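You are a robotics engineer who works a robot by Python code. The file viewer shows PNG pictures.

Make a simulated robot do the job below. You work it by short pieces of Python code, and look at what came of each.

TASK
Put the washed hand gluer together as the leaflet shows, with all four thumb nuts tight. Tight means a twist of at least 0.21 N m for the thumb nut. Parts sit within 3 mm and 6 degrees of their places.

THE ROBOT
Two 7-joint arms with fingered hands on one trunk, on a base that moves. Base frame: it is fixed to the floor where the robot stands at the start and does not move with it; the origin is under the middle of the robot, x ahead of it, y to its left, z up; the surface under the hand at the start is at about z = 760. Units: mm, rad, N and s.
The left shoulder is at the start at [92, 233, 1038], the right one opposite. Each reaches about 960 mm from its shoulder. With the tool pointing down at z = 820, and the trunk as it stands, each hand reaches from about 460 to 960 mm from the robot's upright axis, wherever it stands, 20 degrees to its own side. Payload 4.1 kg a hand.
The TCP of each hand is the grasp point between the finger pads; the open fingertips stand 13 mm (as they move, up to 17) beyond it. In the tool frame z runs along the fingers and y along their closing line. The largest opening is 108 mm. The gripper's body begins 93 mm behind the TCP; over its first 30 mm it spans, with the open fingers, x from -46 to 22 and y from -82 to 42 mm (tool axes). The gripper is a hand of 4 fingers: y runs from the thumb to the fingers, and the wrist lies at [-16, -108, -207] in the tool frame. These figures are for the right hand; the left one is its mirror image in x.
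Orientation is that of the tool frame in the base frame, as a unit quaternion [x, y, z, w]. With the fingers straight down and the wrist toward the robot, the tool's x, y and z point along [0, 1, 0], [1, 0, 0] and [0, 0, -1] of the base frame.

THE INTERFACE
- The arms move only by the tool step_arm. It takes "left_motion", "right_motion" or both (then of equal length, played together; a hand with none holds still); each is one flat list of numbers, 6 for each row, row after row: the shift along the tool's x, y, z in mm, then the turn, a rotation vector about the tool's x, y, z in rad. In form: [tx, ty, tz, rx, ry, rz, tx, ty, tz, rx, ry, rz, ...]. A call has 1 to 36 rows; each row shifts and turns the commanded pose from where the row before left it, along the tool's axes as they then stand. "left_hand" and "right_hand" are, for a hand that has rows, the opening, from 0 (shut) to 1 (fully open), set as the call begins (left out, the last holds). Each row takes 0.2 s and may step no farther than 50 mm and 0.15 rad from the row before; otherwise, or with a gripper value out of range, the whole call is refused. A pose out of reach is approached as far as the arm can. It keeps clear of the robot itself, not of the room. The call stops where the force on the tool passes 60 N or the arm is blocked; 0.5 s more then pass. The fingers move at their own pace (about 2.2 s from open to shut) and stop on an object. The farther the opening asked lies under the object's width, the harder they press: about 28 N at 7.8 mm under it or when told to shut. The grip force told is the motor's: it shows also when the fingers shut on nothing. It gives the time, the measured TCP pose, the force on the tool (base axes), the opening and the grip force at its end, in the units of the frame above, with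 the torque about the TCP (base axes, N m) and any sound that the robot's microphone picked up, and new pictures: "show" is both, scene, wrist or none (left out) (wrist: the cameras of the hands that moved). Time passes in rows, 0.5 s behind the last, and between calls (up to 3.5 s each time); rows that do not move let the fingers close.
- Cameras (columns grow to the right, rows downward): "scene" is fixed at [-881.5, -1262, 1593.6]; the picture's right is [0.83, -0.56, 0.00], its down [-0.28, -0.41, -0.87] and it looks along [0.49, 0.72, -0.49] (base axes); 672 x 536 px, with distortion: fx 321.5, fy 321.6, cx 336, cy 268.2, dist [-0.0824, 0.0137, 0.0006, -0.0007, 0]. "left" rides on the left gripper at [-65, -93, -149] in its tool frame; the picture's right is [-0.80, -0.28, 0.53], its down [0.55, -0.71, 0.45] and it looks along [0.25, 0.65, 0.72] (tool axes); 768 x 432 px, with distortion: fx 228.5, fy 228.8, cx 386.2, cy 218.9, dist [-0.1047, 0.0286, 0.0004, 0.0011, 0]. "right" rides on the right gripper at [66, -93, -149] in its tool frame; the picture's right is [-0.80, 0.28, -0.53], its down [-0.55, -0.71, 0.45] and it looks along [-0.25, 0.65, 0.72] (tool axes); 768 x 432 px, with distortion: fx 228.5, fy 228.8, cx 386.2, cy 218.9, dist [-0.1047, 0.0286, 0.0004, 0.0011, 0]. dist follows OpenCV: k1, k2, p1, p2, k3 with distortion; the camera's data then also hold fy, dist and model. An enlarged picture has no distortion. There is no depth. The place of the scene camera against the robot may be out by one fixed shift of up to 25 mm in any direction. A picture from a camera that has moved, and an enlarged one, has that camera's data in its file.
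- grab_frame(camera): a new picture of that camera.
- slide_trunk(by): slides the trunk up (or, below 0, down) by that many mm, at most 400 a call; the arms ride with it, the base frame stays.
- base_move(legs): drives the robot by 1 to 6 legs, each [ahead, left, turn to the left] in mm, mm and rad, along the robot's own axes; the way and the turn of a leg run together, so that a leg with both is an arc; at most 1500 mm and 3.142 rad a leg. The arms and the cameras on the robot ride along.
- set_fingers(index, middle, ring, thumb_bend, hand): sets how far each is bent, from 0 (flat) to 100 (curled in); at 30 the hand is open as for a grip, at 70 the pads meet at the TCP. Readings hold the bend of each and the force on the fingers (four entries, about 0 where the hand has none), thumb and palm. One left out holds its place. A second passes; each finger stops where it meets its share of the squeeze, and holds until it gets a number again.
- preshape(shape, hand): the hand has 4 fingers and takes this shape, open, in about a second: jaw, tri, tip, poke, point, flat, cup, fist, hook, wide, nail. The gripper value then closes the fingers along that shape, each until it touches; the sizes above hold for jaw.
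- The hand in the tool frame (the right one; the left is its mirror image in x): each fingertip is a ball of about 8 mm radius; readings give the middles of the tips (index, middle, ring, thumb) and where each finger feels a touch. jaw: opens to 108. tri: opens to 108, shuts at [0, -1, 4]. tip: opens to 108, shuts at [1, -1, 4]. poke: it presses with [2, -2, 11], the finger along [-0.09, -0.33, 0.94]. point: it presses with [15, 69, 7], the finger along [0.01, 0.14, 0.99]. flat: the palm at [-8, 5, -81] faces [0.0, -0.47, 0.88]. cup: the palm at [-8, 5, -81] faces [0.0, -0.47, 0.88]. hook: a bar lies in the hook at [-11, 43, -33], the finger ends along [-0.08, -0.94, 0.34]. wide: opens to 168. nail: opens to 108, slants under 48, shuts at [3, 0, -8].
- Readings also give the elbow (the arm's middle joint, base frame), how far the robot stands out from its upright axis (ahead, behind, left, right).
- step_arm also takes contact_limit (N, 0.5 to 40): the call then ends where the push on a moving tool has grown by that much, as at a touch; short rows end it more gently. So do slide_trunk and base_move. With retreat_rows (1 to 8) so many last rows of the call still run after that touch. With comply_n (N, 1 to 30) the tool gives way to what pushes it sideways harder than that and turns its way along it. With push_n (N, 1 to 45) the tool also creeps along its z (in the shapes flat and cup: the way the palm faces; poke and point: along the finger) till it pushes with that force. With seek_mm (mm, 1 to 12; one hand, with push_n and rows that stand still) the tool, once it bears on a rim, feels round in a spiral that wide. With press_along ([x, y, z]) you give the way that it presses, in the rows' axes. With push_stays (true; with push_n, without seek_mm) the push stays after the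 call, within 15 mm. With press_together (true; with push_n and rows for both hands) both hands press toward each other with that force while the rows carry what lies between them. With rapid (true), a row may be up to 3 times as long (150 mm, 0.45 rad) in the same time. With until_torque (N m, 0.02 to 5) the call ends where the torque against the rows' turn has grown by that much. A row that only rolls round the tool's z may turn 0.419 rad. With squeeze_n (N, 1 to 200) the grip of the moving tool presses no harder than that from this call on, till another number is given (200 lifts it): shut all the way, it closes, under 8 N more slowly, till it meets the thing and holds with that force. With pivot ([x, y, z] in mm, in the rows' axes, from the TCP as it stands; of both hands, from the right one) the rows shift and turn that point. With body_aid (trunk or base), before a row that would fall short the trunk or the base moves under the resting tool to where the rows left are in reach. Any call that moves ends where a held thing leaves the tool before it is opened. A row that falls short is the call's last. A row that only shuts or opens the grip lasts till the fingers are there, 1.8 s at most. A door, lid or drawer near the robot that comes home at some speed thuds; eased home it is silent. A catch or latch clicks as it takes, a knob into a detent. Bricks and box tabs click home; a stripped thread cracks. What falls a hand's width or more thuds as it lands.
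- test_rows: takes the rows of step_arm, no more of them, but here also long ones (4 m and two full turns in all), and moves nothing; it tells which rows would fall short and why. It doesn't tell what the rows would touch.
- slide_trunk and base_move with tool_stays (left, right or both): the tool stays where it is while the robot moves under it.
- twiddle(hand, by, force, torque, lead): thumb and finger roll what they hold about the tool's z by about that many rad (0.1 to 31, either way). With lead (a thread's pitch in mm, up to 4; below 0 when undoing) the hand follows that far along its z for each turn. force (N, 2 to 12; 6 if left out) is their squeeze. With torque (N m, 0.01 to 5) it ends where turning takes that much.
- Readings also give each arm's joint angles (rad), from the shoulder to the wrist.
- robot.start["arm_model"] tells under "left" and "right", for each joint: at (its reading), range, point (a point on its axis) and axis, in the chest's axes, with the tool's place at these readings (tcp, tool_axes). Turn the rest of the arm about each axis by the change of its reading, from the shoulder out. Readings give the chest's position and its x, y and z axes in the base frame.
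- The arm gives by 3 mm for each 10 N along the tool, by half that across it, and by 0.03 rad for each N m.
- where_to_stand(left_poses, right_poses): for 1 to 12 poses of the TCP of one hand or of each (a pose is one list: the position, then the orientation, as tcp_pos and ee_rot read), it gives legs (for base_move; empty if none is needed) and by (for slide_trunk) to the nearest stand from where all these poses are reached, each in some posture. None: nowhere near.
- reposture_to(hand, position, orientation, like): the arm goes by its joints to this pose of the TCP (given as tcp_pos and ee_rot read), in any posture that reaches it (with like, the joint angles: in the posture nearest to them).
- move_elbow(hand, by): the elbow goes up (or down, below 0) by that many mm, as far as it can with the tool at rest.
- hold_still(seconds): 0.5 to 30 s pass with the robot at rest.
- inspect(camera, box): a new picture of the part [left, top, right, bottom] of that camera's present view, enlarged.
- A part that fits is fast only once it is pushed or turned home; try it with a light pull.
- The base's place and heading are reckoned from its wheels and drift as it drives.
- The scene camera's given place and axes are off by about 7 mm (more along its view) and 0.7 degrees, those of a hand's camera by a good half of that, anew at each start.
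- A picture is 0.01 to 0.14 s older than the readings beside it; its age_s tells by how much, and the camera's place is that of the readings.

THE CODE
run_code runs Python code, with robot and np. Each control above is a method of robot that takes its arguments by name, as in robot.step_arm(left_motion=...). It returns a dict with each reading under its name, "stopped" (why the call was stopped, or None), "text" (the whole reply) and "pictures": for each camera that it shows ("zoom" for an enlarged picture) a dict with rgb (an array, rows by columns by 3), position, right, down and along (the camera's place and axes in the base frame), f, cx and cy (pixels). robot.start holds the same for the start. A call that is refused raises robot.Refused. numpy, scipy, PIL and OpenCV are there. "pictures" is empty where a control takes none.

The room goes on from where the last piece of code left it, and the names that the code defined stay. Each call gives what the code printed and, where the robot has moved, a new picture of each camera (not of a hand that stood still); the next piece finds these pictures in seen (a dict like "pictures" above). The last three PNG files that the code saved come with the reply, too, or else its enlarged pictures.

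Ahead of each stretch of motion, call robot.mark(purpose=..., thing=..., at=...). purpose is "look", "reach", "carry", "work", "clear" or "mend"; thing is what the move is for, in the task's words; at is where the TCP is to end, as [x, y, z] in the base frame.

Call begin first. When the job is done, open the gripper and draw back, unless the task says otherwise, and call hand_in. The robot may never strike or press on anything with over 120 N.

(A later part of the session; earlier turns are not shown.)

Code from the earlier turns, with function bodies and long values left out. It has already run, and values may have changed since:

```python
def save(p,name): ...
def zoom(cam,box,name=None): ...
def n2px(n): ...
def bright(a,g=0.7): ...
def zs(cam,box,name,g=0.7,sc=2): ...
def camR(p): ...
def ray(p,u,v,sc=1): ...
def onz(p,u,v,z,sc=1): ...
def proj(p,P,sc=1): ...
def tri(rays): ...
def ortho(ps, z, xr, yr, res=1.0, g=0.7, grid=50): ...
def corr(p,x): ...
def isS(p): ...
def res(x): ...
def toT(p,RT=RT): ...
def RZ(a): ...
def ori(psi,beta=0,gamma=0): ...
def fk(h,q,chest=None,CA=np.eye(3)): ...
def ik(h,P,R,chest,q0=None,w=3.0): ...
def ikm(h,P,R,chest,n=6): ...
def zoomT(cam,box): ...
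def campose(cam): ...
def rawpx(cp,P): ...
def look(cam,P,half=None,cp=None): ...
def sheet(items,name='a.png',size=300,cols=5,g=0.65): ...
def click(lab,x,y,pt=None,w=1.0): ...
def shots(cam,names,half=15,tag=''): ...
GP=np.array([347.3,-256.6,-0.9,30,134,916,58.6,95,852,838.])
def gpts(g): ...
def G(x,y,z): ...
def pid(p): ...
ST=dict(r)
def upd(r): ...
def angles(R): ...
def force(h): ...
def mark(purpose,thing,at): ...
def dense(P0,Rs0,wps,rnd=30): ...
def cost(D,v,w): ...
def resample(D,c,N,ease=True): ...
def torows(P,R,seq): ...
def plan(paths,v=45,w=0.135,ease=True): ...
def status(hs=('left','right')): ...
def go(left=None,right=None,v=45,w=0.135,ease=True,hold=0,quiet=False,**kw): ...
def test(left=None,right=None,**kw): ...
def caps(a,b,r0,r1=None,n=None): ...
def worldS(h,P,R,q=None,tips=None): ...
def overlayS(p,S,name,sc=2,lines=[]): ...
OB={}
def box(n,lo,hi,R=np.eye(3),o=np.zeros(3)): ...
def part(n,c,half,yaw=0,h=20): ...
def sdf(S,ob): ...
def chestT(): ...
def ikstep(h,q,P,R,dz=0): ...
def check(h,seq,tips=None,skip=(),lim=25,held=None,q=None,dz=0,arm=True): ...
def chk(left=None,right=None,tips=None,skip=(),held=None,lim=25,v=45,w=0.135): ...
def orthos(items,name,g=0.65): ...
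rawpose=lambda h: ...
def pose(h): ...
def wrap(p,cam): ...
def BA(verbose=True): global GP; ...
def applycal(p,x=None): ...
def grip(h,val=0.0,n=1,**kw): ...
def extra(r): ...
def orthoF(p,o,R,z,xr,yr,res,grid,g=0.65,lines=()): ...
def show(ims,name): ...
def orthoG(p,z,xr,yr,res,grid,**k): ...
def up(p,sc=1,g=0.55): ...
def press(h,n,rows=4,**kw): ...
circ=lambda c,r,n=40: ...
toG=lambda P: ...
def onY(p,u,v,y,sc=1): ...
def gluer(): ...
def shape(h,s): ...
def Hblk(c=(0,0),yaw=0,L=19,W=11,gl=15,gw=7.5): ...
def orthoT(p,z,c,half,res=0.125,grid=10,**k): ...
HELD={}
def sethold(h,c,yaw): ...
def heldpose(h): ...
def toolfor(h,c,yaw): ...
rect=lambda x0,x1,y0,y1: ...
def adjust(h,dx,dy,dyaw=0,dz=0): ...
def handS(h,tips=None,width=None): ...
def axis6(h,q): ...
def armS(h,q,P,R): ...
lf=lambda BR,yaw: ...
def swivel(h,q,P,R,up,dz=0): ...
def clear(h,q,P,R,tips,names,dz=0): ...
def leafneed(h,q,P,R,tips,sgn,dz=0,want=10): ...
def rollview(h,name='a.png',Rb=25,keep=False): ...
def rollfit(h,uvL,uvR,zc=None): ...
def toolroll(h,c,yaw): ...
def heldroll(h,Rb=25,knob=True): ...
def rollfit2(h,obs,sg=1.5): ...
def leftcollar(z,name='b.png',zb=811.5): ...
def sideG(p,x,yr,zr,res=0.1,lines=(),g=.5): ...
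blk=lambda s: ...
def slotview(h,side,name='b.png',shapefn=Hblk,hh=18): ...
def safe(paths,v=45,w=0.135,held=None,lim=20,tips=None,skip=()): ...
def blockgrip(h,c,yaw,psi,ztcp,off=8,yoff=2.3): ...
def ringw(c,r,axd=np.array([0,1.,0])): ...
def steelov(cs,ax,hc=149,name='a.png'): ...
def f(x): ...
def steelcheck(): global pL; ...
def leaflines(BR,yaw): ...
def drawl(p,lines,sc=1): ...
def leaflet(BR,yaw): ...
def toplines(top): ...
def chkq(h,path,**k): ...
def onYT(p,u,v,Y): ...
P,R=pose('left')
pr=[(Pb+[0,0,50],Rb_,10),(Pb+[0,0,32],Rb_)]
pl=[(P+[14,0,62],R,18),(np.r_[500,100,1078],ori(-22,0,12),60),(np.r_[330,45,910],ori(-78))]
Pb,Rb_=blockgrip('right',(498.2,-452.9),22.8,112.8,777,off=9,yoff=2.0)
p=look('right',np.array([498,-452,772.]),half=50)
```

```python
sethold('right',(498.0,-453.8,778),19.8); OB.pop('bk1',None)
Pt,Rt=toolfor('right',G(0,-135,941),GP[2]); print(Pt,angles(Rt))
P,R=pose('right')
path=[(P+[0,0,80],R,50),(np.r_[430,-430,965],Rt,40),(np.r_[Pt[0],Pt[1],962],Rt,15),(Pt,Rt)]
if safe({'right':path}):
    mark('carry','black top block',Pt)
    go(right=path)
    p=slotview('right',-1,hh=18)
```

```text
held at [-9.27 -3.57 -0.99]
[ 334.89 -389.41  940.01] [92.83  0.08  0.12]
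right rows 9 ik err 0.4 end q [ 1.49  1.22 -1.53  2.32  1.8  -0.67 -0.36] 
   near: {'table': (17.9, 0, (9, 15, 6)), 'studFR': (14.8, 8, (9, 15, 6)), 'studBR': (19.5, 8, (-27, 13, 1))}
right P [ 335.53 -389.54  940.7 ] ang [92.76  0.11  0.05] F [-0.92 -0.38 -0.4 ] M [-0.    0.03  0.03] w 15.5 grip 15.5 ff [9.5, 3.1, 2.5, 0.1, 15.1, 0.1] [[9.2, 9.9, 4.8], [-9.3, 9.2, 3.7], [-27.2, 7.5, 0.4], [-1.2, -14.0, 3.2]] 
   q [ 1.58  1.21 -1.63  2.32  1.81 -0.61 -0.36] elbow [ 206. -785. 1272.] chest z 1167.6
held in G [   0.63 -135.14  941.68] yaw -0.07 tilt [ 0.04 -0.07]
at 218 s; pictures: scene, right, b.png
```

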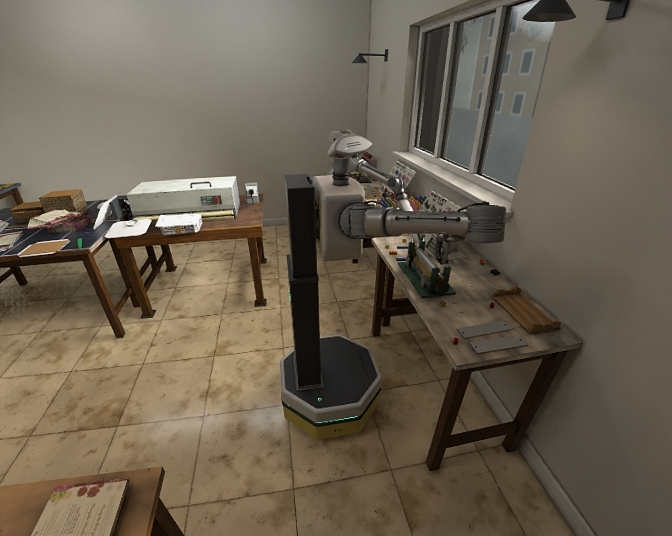

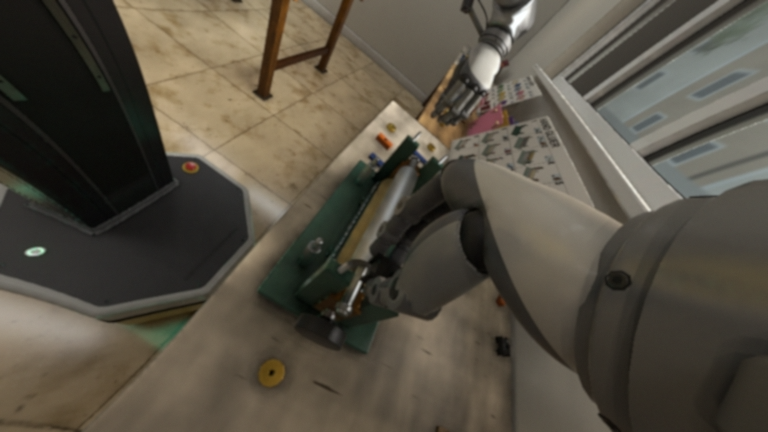

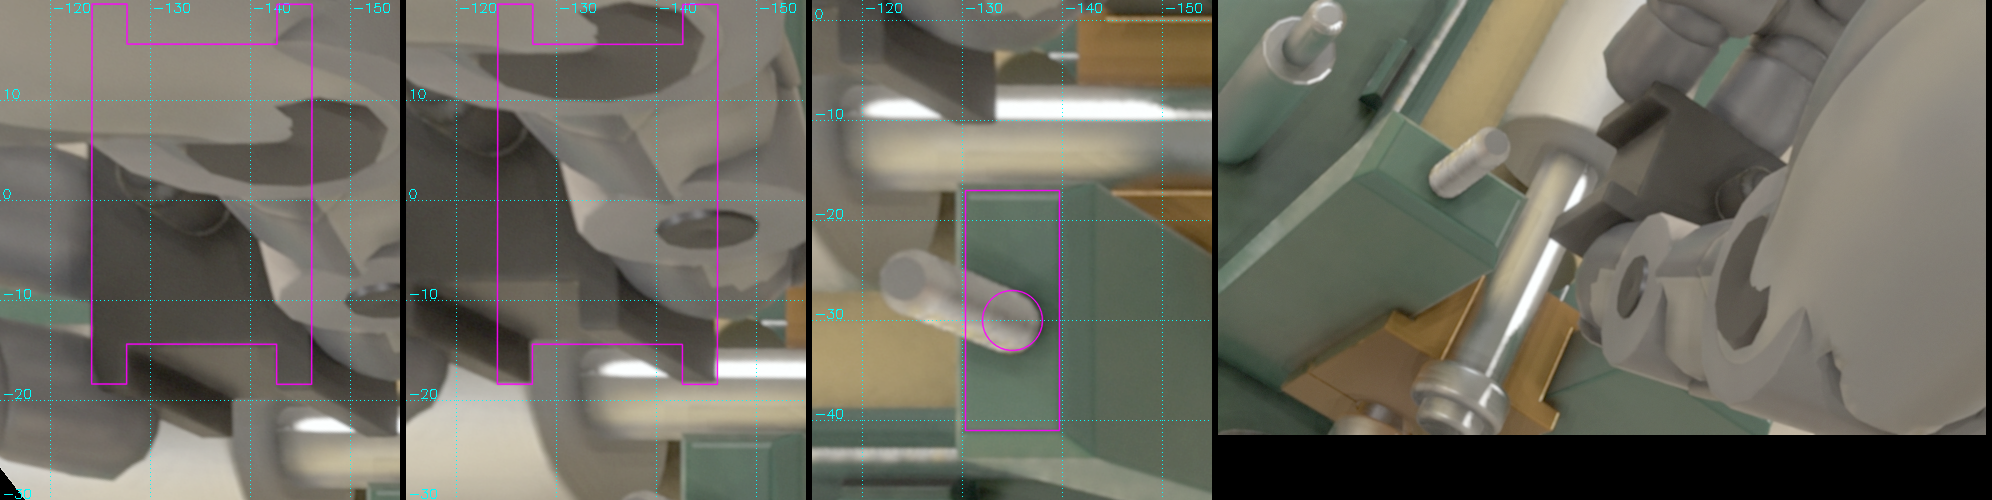

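```python
Pa,Ra=adjust('right',-0.7,0.4,0.0)
mark('carry','black top block',np.r_[Pa[:2],876])
r=go(right=[(Pa+[0,0,-5],Ra),(np.r_[Pa[:2],873],Ra)],v=4.8,ease=False,contact_limit=4)
print(toG(heldpose('right')[0]))
```

```text
STOPPED stopped in row 15 (right hand): the force on the tool changed by as much as was asked; the commanded pose now lies on the row's line, as far along as the tool got
  >> stopped in row 15 (right hand): the force on the tool changed by as much as was asked; the commanded pose now lies on the row's line, as far along as the tool got
right P [ 334.59 -389.22  881.76] ang [92.76  0.04  0.02] F [-1.07 -1.85 -0.6 ] M [-0.04  0.01 -0.02] w 16.0 grip 16.3 ff [10.4, 2.2, 1.7, 0.0, 16.4, 0.0] [[8.3, 8.7, 3.5], [-9.9, 8.7, 3.1], [-26.8, 6.6, 0.1], [-1.1, -14.9, 3.4]] 
   q [ 1.48  1.16 -1.71  2.3   1.64 -0.53 -0.32] elbow [ 220. -781. 1240.] chest z 1166.2
[  -0.31 -134.83  882.75]
at 221 s; pictures: scene, right
```

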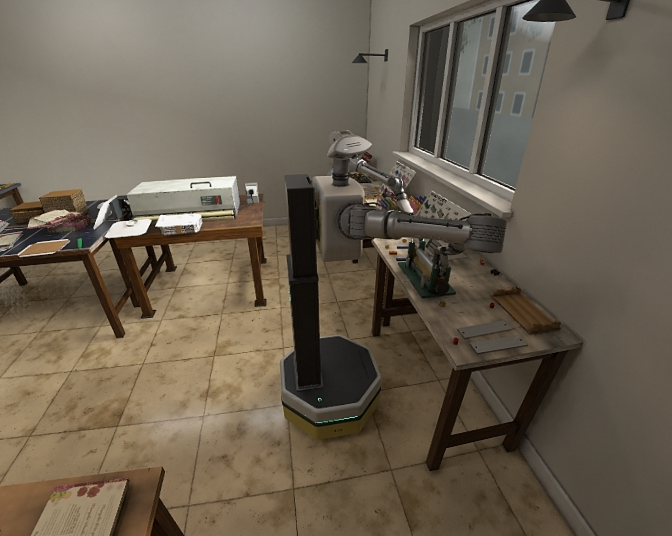

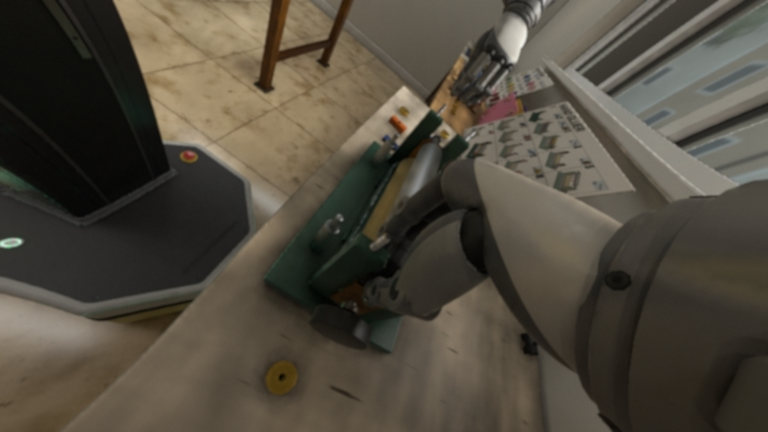

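```python
mark('clear','black top block',pose('right')[0])
r=grip('right',0.27); HELD.pop('right',None)
p=look('right',G(-5,-146,865),half=45)
ln=[[G(x,-146,z) for x,z in((-19,858.8),(19,858.8),(19,876.8),(-19,876.8),(-19,858.8))]]
show([drawl(p,ln,2)],'a.png')
```

```text
right P [ 335.06 -389.97  881.46] ang [92.78 -0.01 -0.01] F [-0.13 -1.25  0.3 ] M [ 0.04 -0.   -0.01] w 27.4 grip 0.0 ff [0.1, 2.2, 0.0, 0.1, 0.0, 0.0] [None, [-9.8, 33.3, 3.5], None, None] 
   q [ 1.48  1.16 -1.7   2.3   1.64 -0.53 -0.33] elbow [ 217. -778. 1238.] chest z 1166.3
   tips [[7.4, 21.4, 5.3], [-8.6, 21.4, 3.8], [-27.9, 23.0, 0.5], [-0.3, -23.1, 3.1]]
at 223 s; pictures: scene, right, a.png
```

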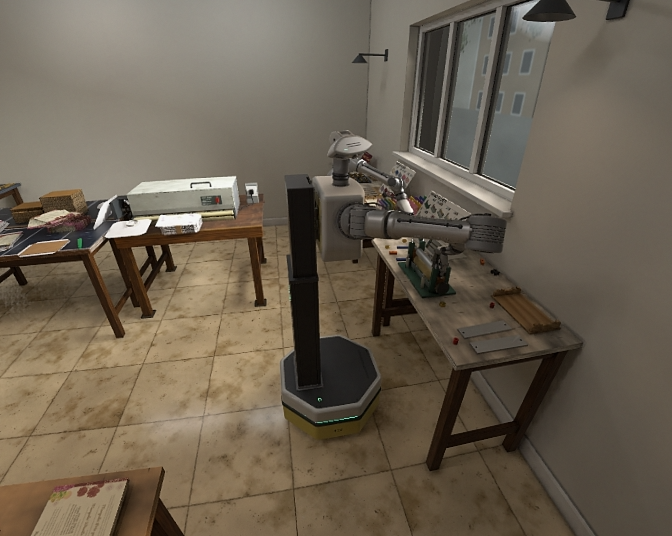

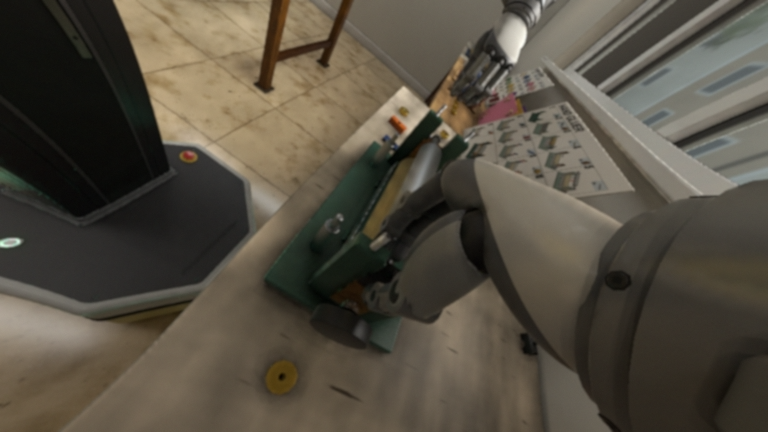

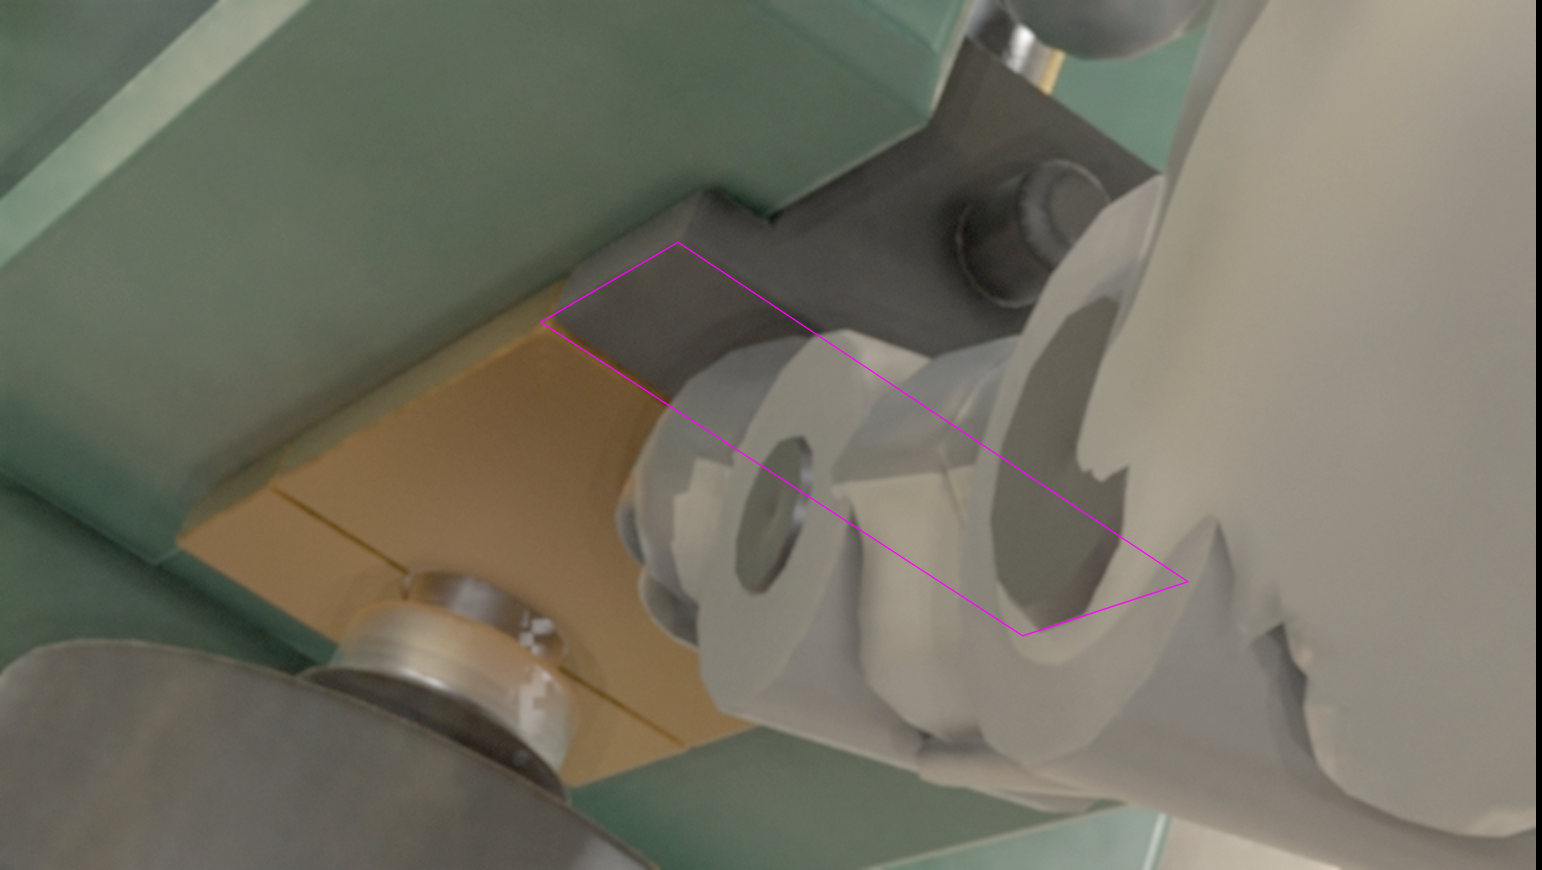

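```python
tipO=[[9,61,4],[-10,62,4],[-28,62,0],[-7,-61,2]]
S=handS('right',tipO); print('model max y',(S[:,1]+S[:,3]).max(),S[np.argmax(S[:,1]+S[:,3])])
Rk=ori(9,0,-2); Pk=np.array([726.2,-282.2,776])-Rk[:,1]*[1,1,0]*40+Rk[:,0]*6; print(Pk)
P,R=pose('right')
p1=[(P+[0,0,62],R)]
p2=[(P+[25,0,80],R,20),(np.r_[520,-370,950],ori(45),60),(Pk+[-14,0,48],Rk)]
safe({'right':p1+p2})
print(chkq('right',p1+p2+[(Pk+[0,0,25],Rk),(Pk,Rk)],tips=tipO,lim=25,skip=('postFR','postBR','studFR','studBR','steel','knob','glue','pinFR','pinBR')))
rows=plan({'right':p1+p2+[(Pk,Rk)]})[0]['right']; print(robot.test_rows(right_motion=[float(x) for x in rows[:36].ravel()])['text'][:300])
```

```text
model max y 74.13172975165892 [-10.6   64.13 -16.87  10.  ]
[ 685.78 -282.53  776.  ]
right rows 15 ik err 0.0 end q [ 1.37  0.42 -1.61  1.18  0.86 -0.83  1.26] 
   near: {'postFR': (6.6, 0, (0, -23, 5)), 'studFR': (14.0, 0, (7, 21, 7)), 'postBR': (11.5, 0, (-28, 23, 2)), 'studBR': (17.3, 0, (-28, 23, 2)), 'steel': (8.8, 0, (7, 21, 7))}
right rows 16 ik err 0.3 end q [ 1.31  0.33 -1.62  0.99  0.86 -0.74  1.21]     near: {'wall': (5.9, 15, (-30, 63, -21)), 'table': (1.4, 15, (-7, -61, 4)), 'bk2': (-0.4, 15, (9, 59, -9))} 
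every row is in reach
right fingertips at the last pose, as now bent (base frame): [[549.0, -520.0, 772.0], [544.0, -536.0, 773.0], [542.0, -555.0, 777.0], [504.0, -518.0, 773.0]]
at 223 s; pictures: scene
```

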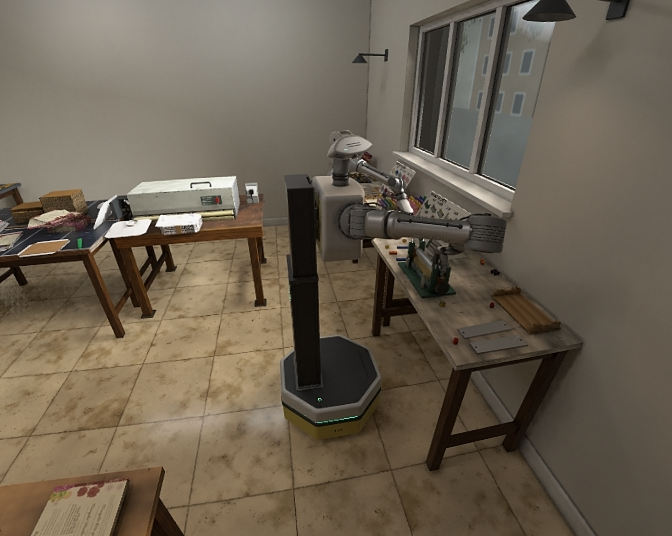

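```python
mark('clear','black top block',P+[0,0,62])
go(right=p1,v=35,quiet=True)
mark('reach','black top block',Pk+[-14,0,48])
go(right=p2,right_hand=1.0)
print(ST['right_fingertips'])
p=look('right',np.array([726,-282,772.]),half=60)
ps=look('scene',np.array([745,-250,900.]),half=220)
wl=[[np.array([768,y,760.]) for y in np.linspace(-500,0,40)],[np.array([768,-228,z]) for z in (1046,1092)],[np.array([720,-228,z]) for z in (1046,1092)]]
show([orthoT(p,778,(735,-282),(45,35),0.15,10,g=.5,lines=[Hblk((726.2,-282.2),-75.6)]),drawl(p,wl),drawl(ps,wl)],'a.png')
```

```text
right P [ 671.83 -283.47  823.81] ang [ 9.32  0.27 -1.99] F [-0.04  0.09 -0.2 ] M [-0.03 -0.04  0.02] w 105.6 grip 0.1 ff [0.0, 0.1, 0.1, 0.0, 0.1, 0.1]  
   q [ 1.4   0.44 -1.65  1.21  0.87 -0.81  1.3 ] elbow [ 323. -554. 1125.] chest z 1164.5
[[8.8, 60.3, 4.3], [-9.0, 61.7, 3.5], [-28.3, 62.7, 1.4], [-8.0, -62.0, 1.7]]
at 227 s; pictures: scene, right, a.png
```

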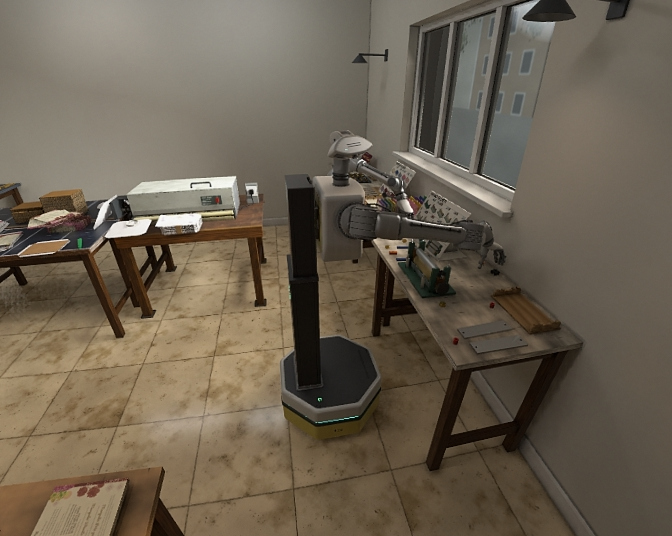

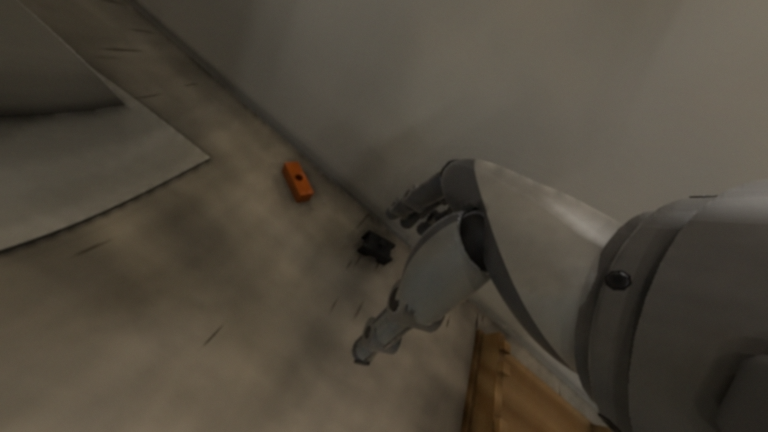

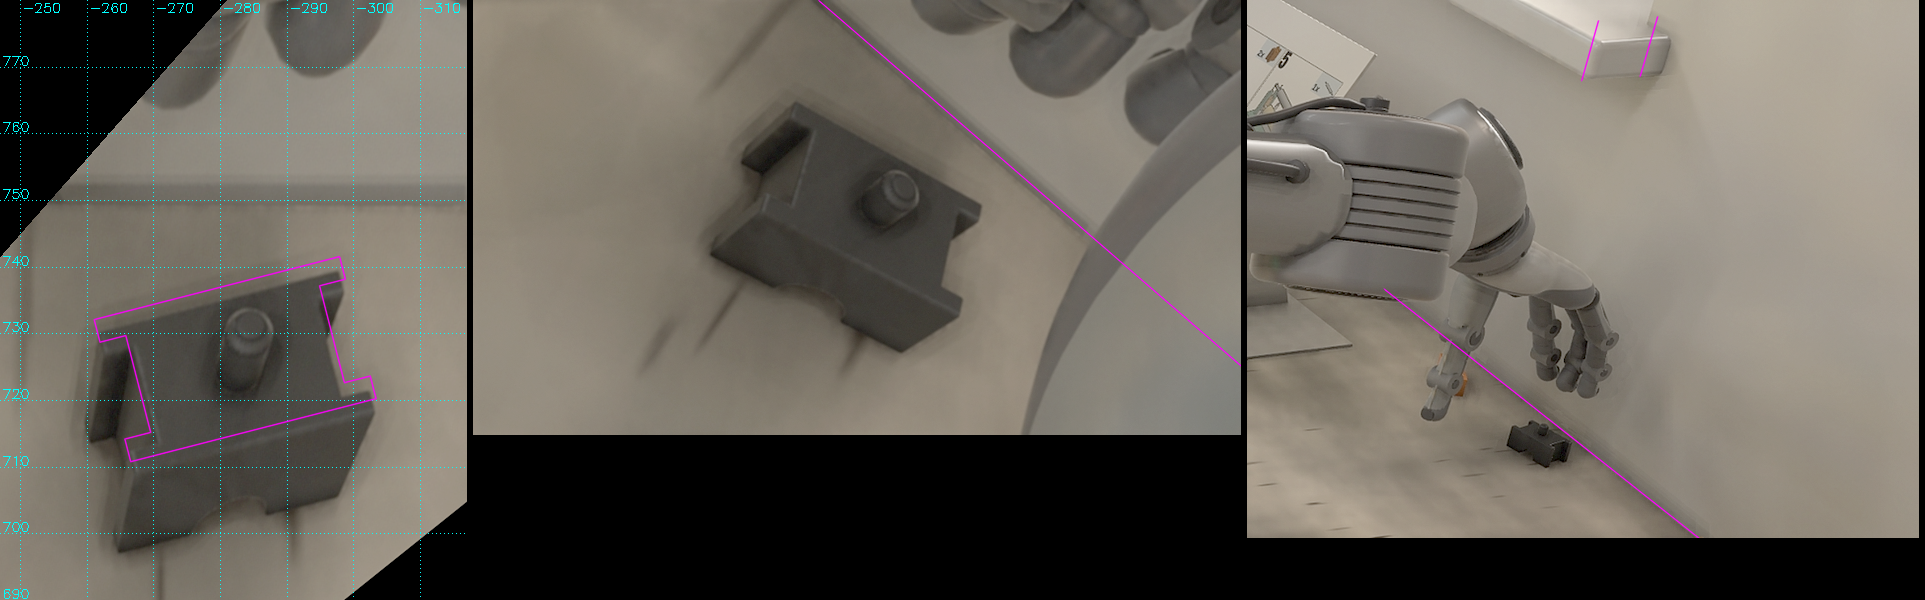

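```python
Pk=np.array([725,-282.4,776.3])-Rk[:,1]*[1,1,0]*38.5+Rk[:,0]*7; print(Pk)
mark('reach','black top block',Pk)
r=go(right=[(Pk+[0,0,27],Rk,6),(Pk,Rk)],v=5,ease=False,contact_limit=3)
p=look('right',np.array([726,-282,772.]),half=60); show([up(p,2,.7)],'a.png')
```

```text
[ 685.9  -281.51  776.3 ]
right P [ 685.75 -280.36  777.04] ang [ 8.84  0.29 -1.99] F [0.52 0.32 0.4 ] M [-0.    0.01  0.03] w 105.6 grip 0.0 ff [0.1, 0.0, 0.0, 0.0, 0.0, 0.0]  
   q [ 1.33  0.33 -1.67  1.01  0.87 -0.72  1.26] elbow [ 321. -521. 1092.] chest z 1170.6
at 230 s; pictures: scene, right, a.png
```

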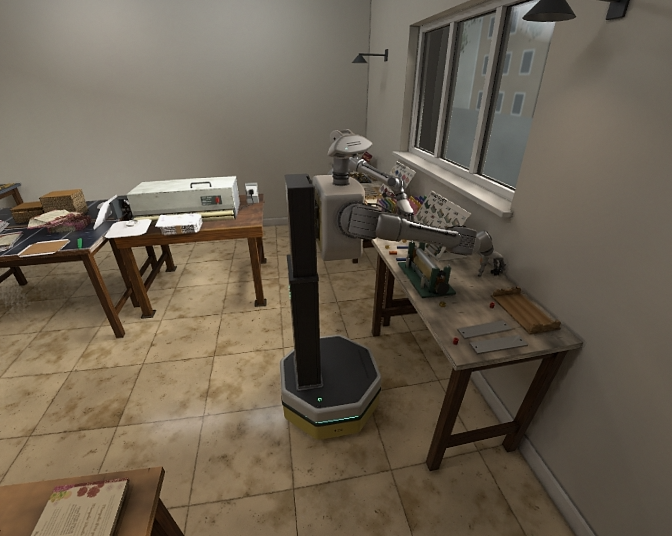

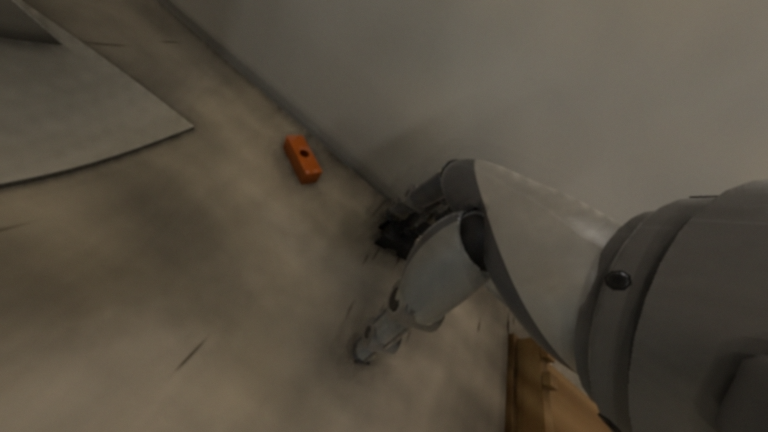

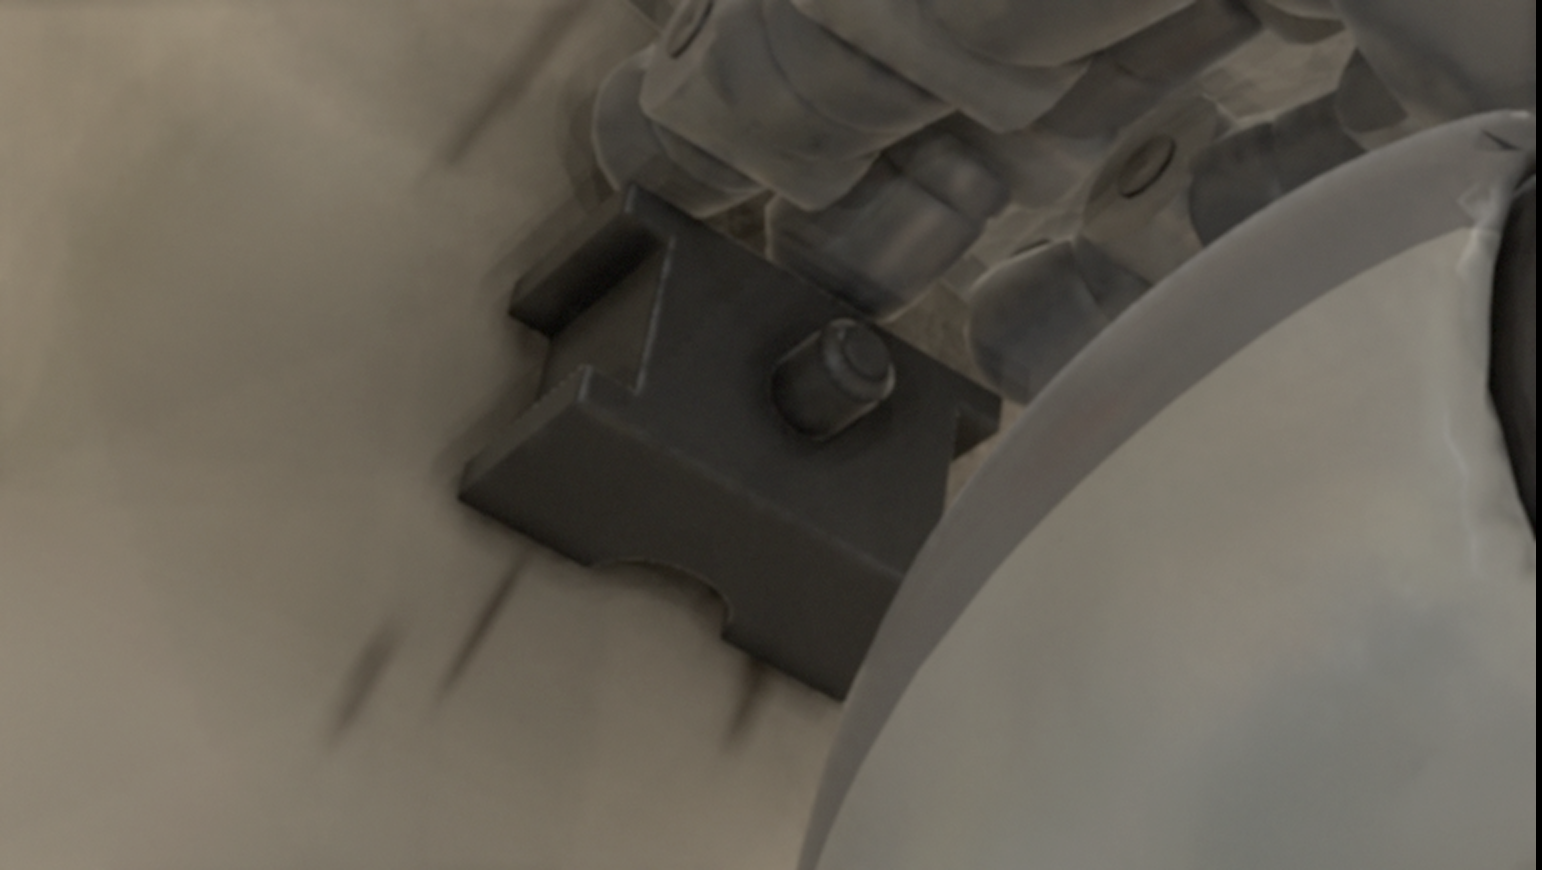

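```python
P,R=pose('right')
r=go(right=[(P+[0,0,-1.2],ori(9,0,-0.5))],v=1,ease=False,hold=9,right_hand=0.0,squeeze_n=16)
print(ST['right_fingertips'])
P,R=pose('right')
p=look('right',P+[0,0,-4],half=50)
c0=P-R[:,0]*8-R[:,1]*2.5
show([orthoT(p,778,c0,32,0.1,10,g=.45,lines=[Hblk(c0,-81)]),up(p,1,.6)],'a.png'); print(c0)
```

```text
right P [ 686.6  -280.94  774.88] ang [ 8.89 -0.39 -0.62] F [-0.15  0.37 -1.  ] M [ 0.    0.   -0.01] w 60.9 grip 0.0 ff [0.1, 0.4, 0.0, 0.0, 0.1, 0.0]  
   q [ 1.34  0.31 -1.68  0.98  0.92 -0.73  1.21] elbow [ 321. -513. 1092.] chest z 1170.6
[[8.0, 57.6, 5.3], [-10.1, 25.0, 4.0], [-27.7, 27.1, -0.4], [-2.8, -30.4, 2.5]]
[ 685.36 -289.23  774.91]
at 233 s; pictures: scene, right, a.png
```

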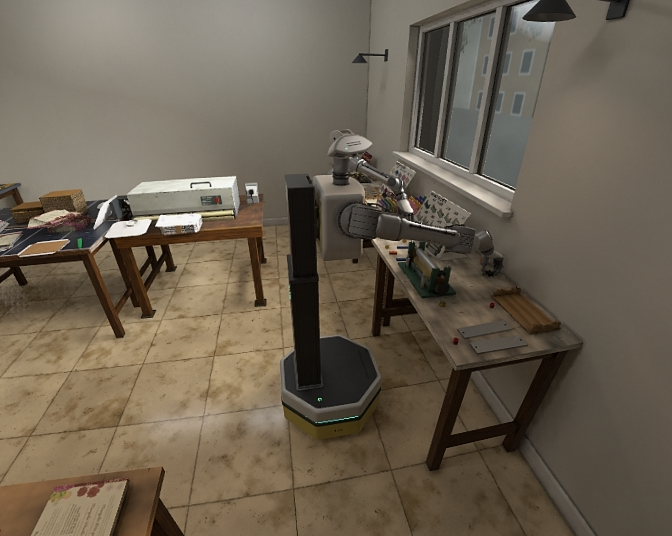

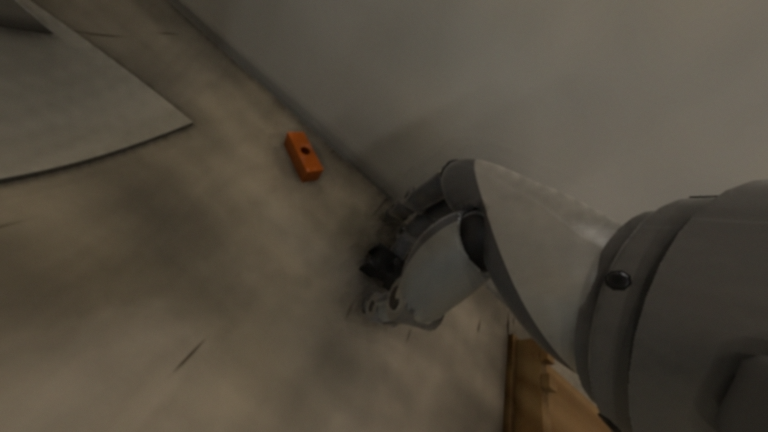

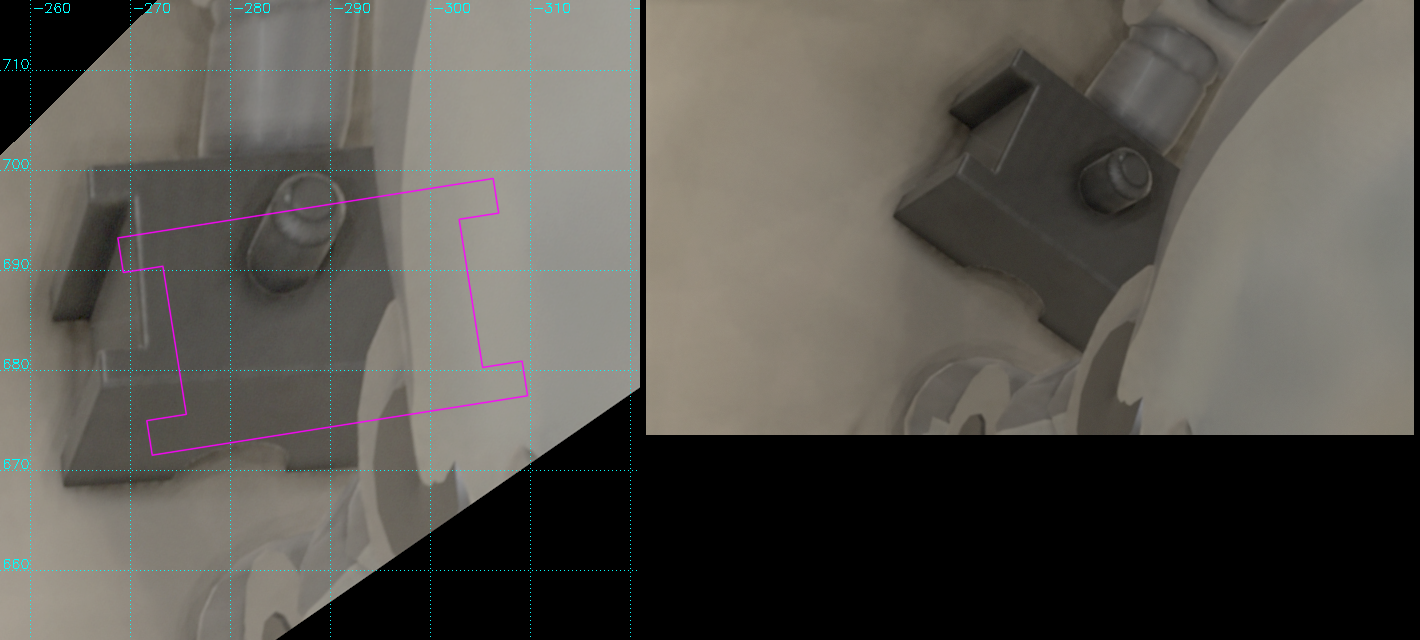

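```python
r=grip('right',0.0,n=1,squeeze_n=16)
P,R=pose('right')
p=look('right',P+[0,0,-4],half=50)
c0=P-R[:,0]*6-R[:,1]*2.5
show([orthoT(p,778,c0,32,0.1,10,g=.45,lines=[Hblk(c0,-81)]),up(p,1,.6)],'a.png'); print(c0)
```

```text
right P [ 687.22 -280.35  774.78] ang [ 8.9  -0.42 -0.66] F [-0.76  0.01  1.1 ] M [-0.02 -0.04 -0.01] w 47.0 grip 16.3 ff [0.0, 6.8, 0.0, 0.0, 7.3, 0.1] [None, [-6.7, 15.7, 4.0], None, [-2.7, -6.8, 0.7]] 
   q [ 1.34  0.31 -1.68  0.98  0.92 -0.73  1.21] elbow [ 320. -516. 1097.] chest z 1170.6
   tips [[8.0, 43.7, 8.1], [-10.0, 20.6, 4.9], [-27.6, 34.1, 0.1], [1.9, -11.9, 0.4]]
[ 685.68 -286.66  774.8 ]
at 234 s; pictures: scene, right, a.png
```

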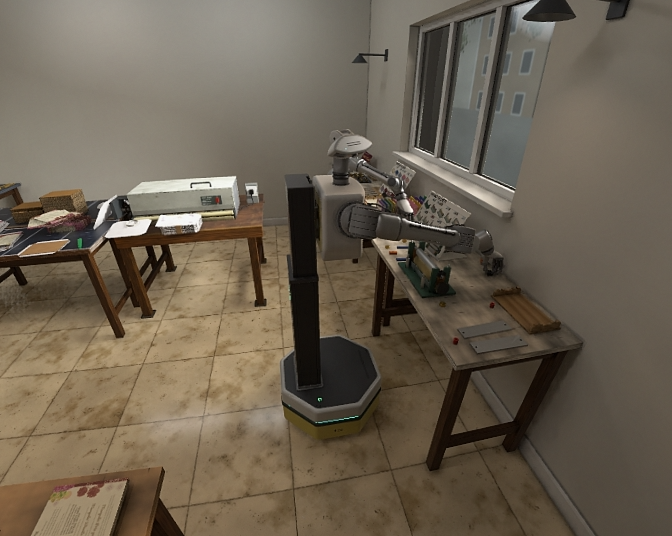

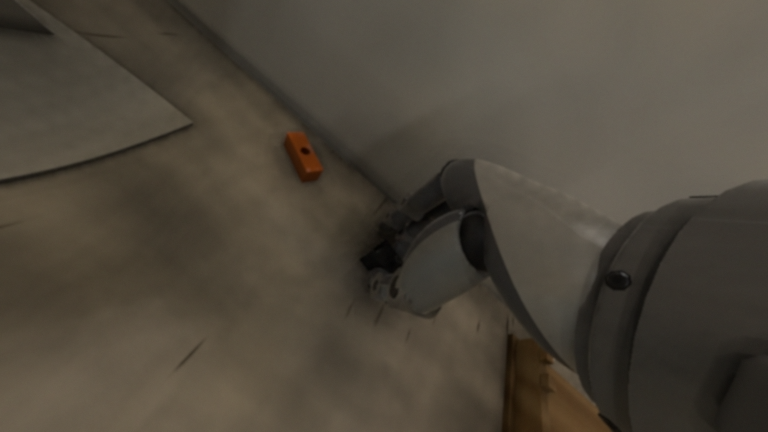

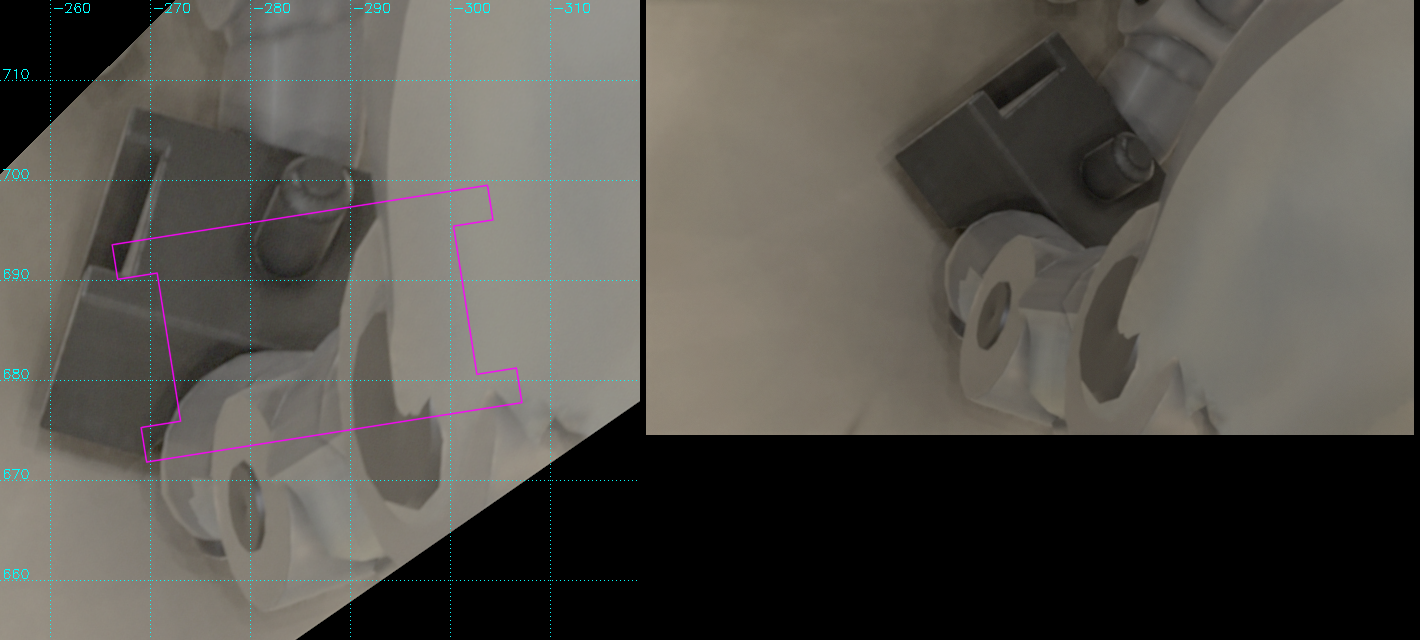

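```python
mark('mend','black top block',pose('right')[0])
r=grip('right',0.46)
P,R=pose('right')
p=look('right',P+[0,0,-4],half=50)
c0=np.array([693.5,-283.5])
show([orthoT(p,778,c0,32,0.1,10,g=.45,lines=[Hblk(c0,-105)]),up(p,1,.6)],'a.png')
```

```text
right P [ 686.21 -279.28  774.11] ang [ 8.88 -0.43 -0.69] F [ 0.2 -1.  -0.6] M [-0.04  0.02 -0.02] w 48.5 grip 0.1 ff [0.0, 0.4, 0.0, 0.1, 0.6, 0.0] [None, [-7.5, 16.3, 3.6], None, [-2.5, -7.0, 0.6]] 
   q [ 1.34  0.31 -1.68  0.98  0.92 -0.73  1.21] elbow [ 321. -519. 1090.] chest z 1170.6
   tips [[8.0, 43.7, 8.1], [-9.1, 22.3, 5.1], [-28.4, 34.7, 0.2], [-0.4, -15.5, 1.7]]
at 235 s; pictures: scene, a.png
```

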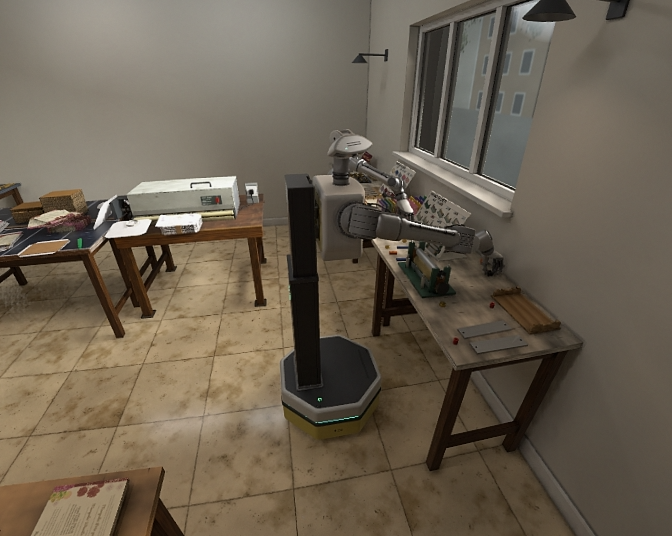

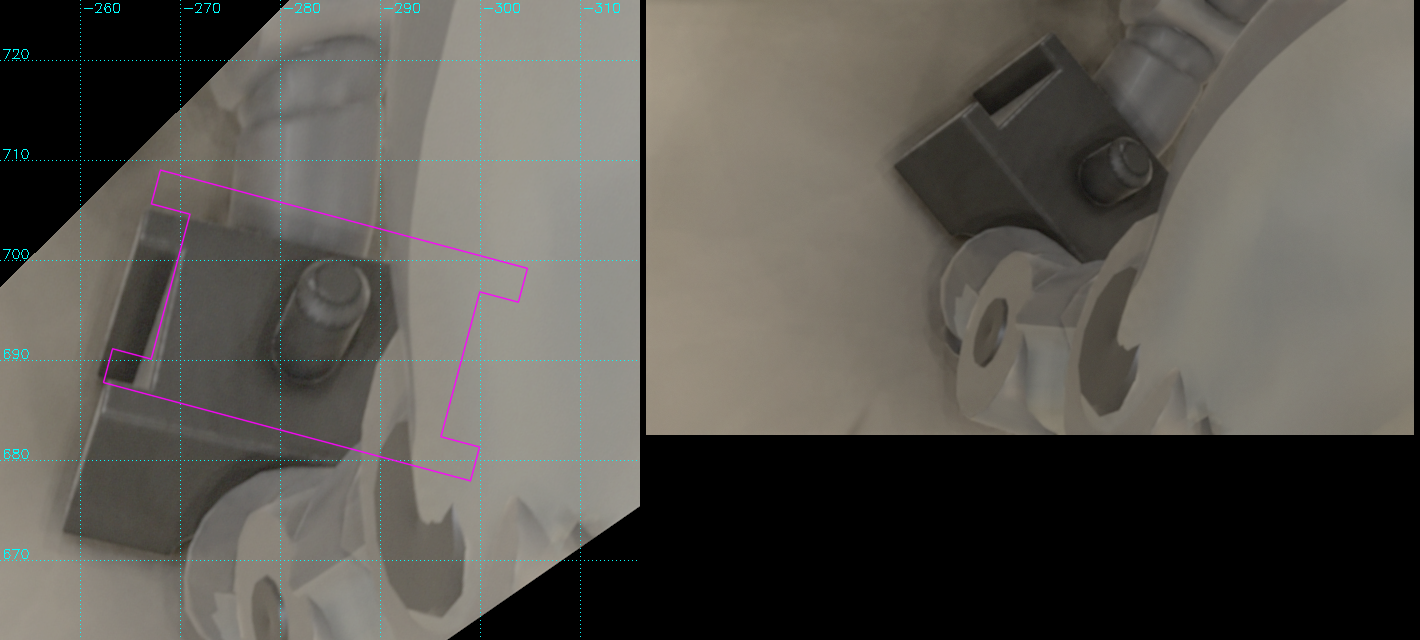

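```python
r=grip('right',0.74)
P,R=pose('right')
p=look('right',P+[0,0,-4],half=50)
c0=np.array([690.5,-282.8])
show([orthoT(p,778,c0,32,0.1,10,g=.45,lines=[Hblk(c0,-103)]),up(p,1,.6)],'a.png')
```

```text
right P [ 686.32 -279.28  774.26] ang [ 8.89 -0.42 -0.69] F [-0.14 -0.71  0.  ] M [-0.01 -0.03 -0.02] w 81.6 grip 0.0 ff [0.0, 0.0, 0.1, 0.1, 0.0, 0.0]  
   q [ 1.34  0.31 -1.68  0.98  0.92 -0.73  1.21] elbow [ 321. -519. 1090.] chest z 1170.6
   tips [[7.1, 49.3, 4.4], [-10.0, 48.2, 4.0], [-28.2, 48.6, -0.4], [-5.1, -47.0, 3.4]]
at 239 s; pictures: scene, right, a.png
```

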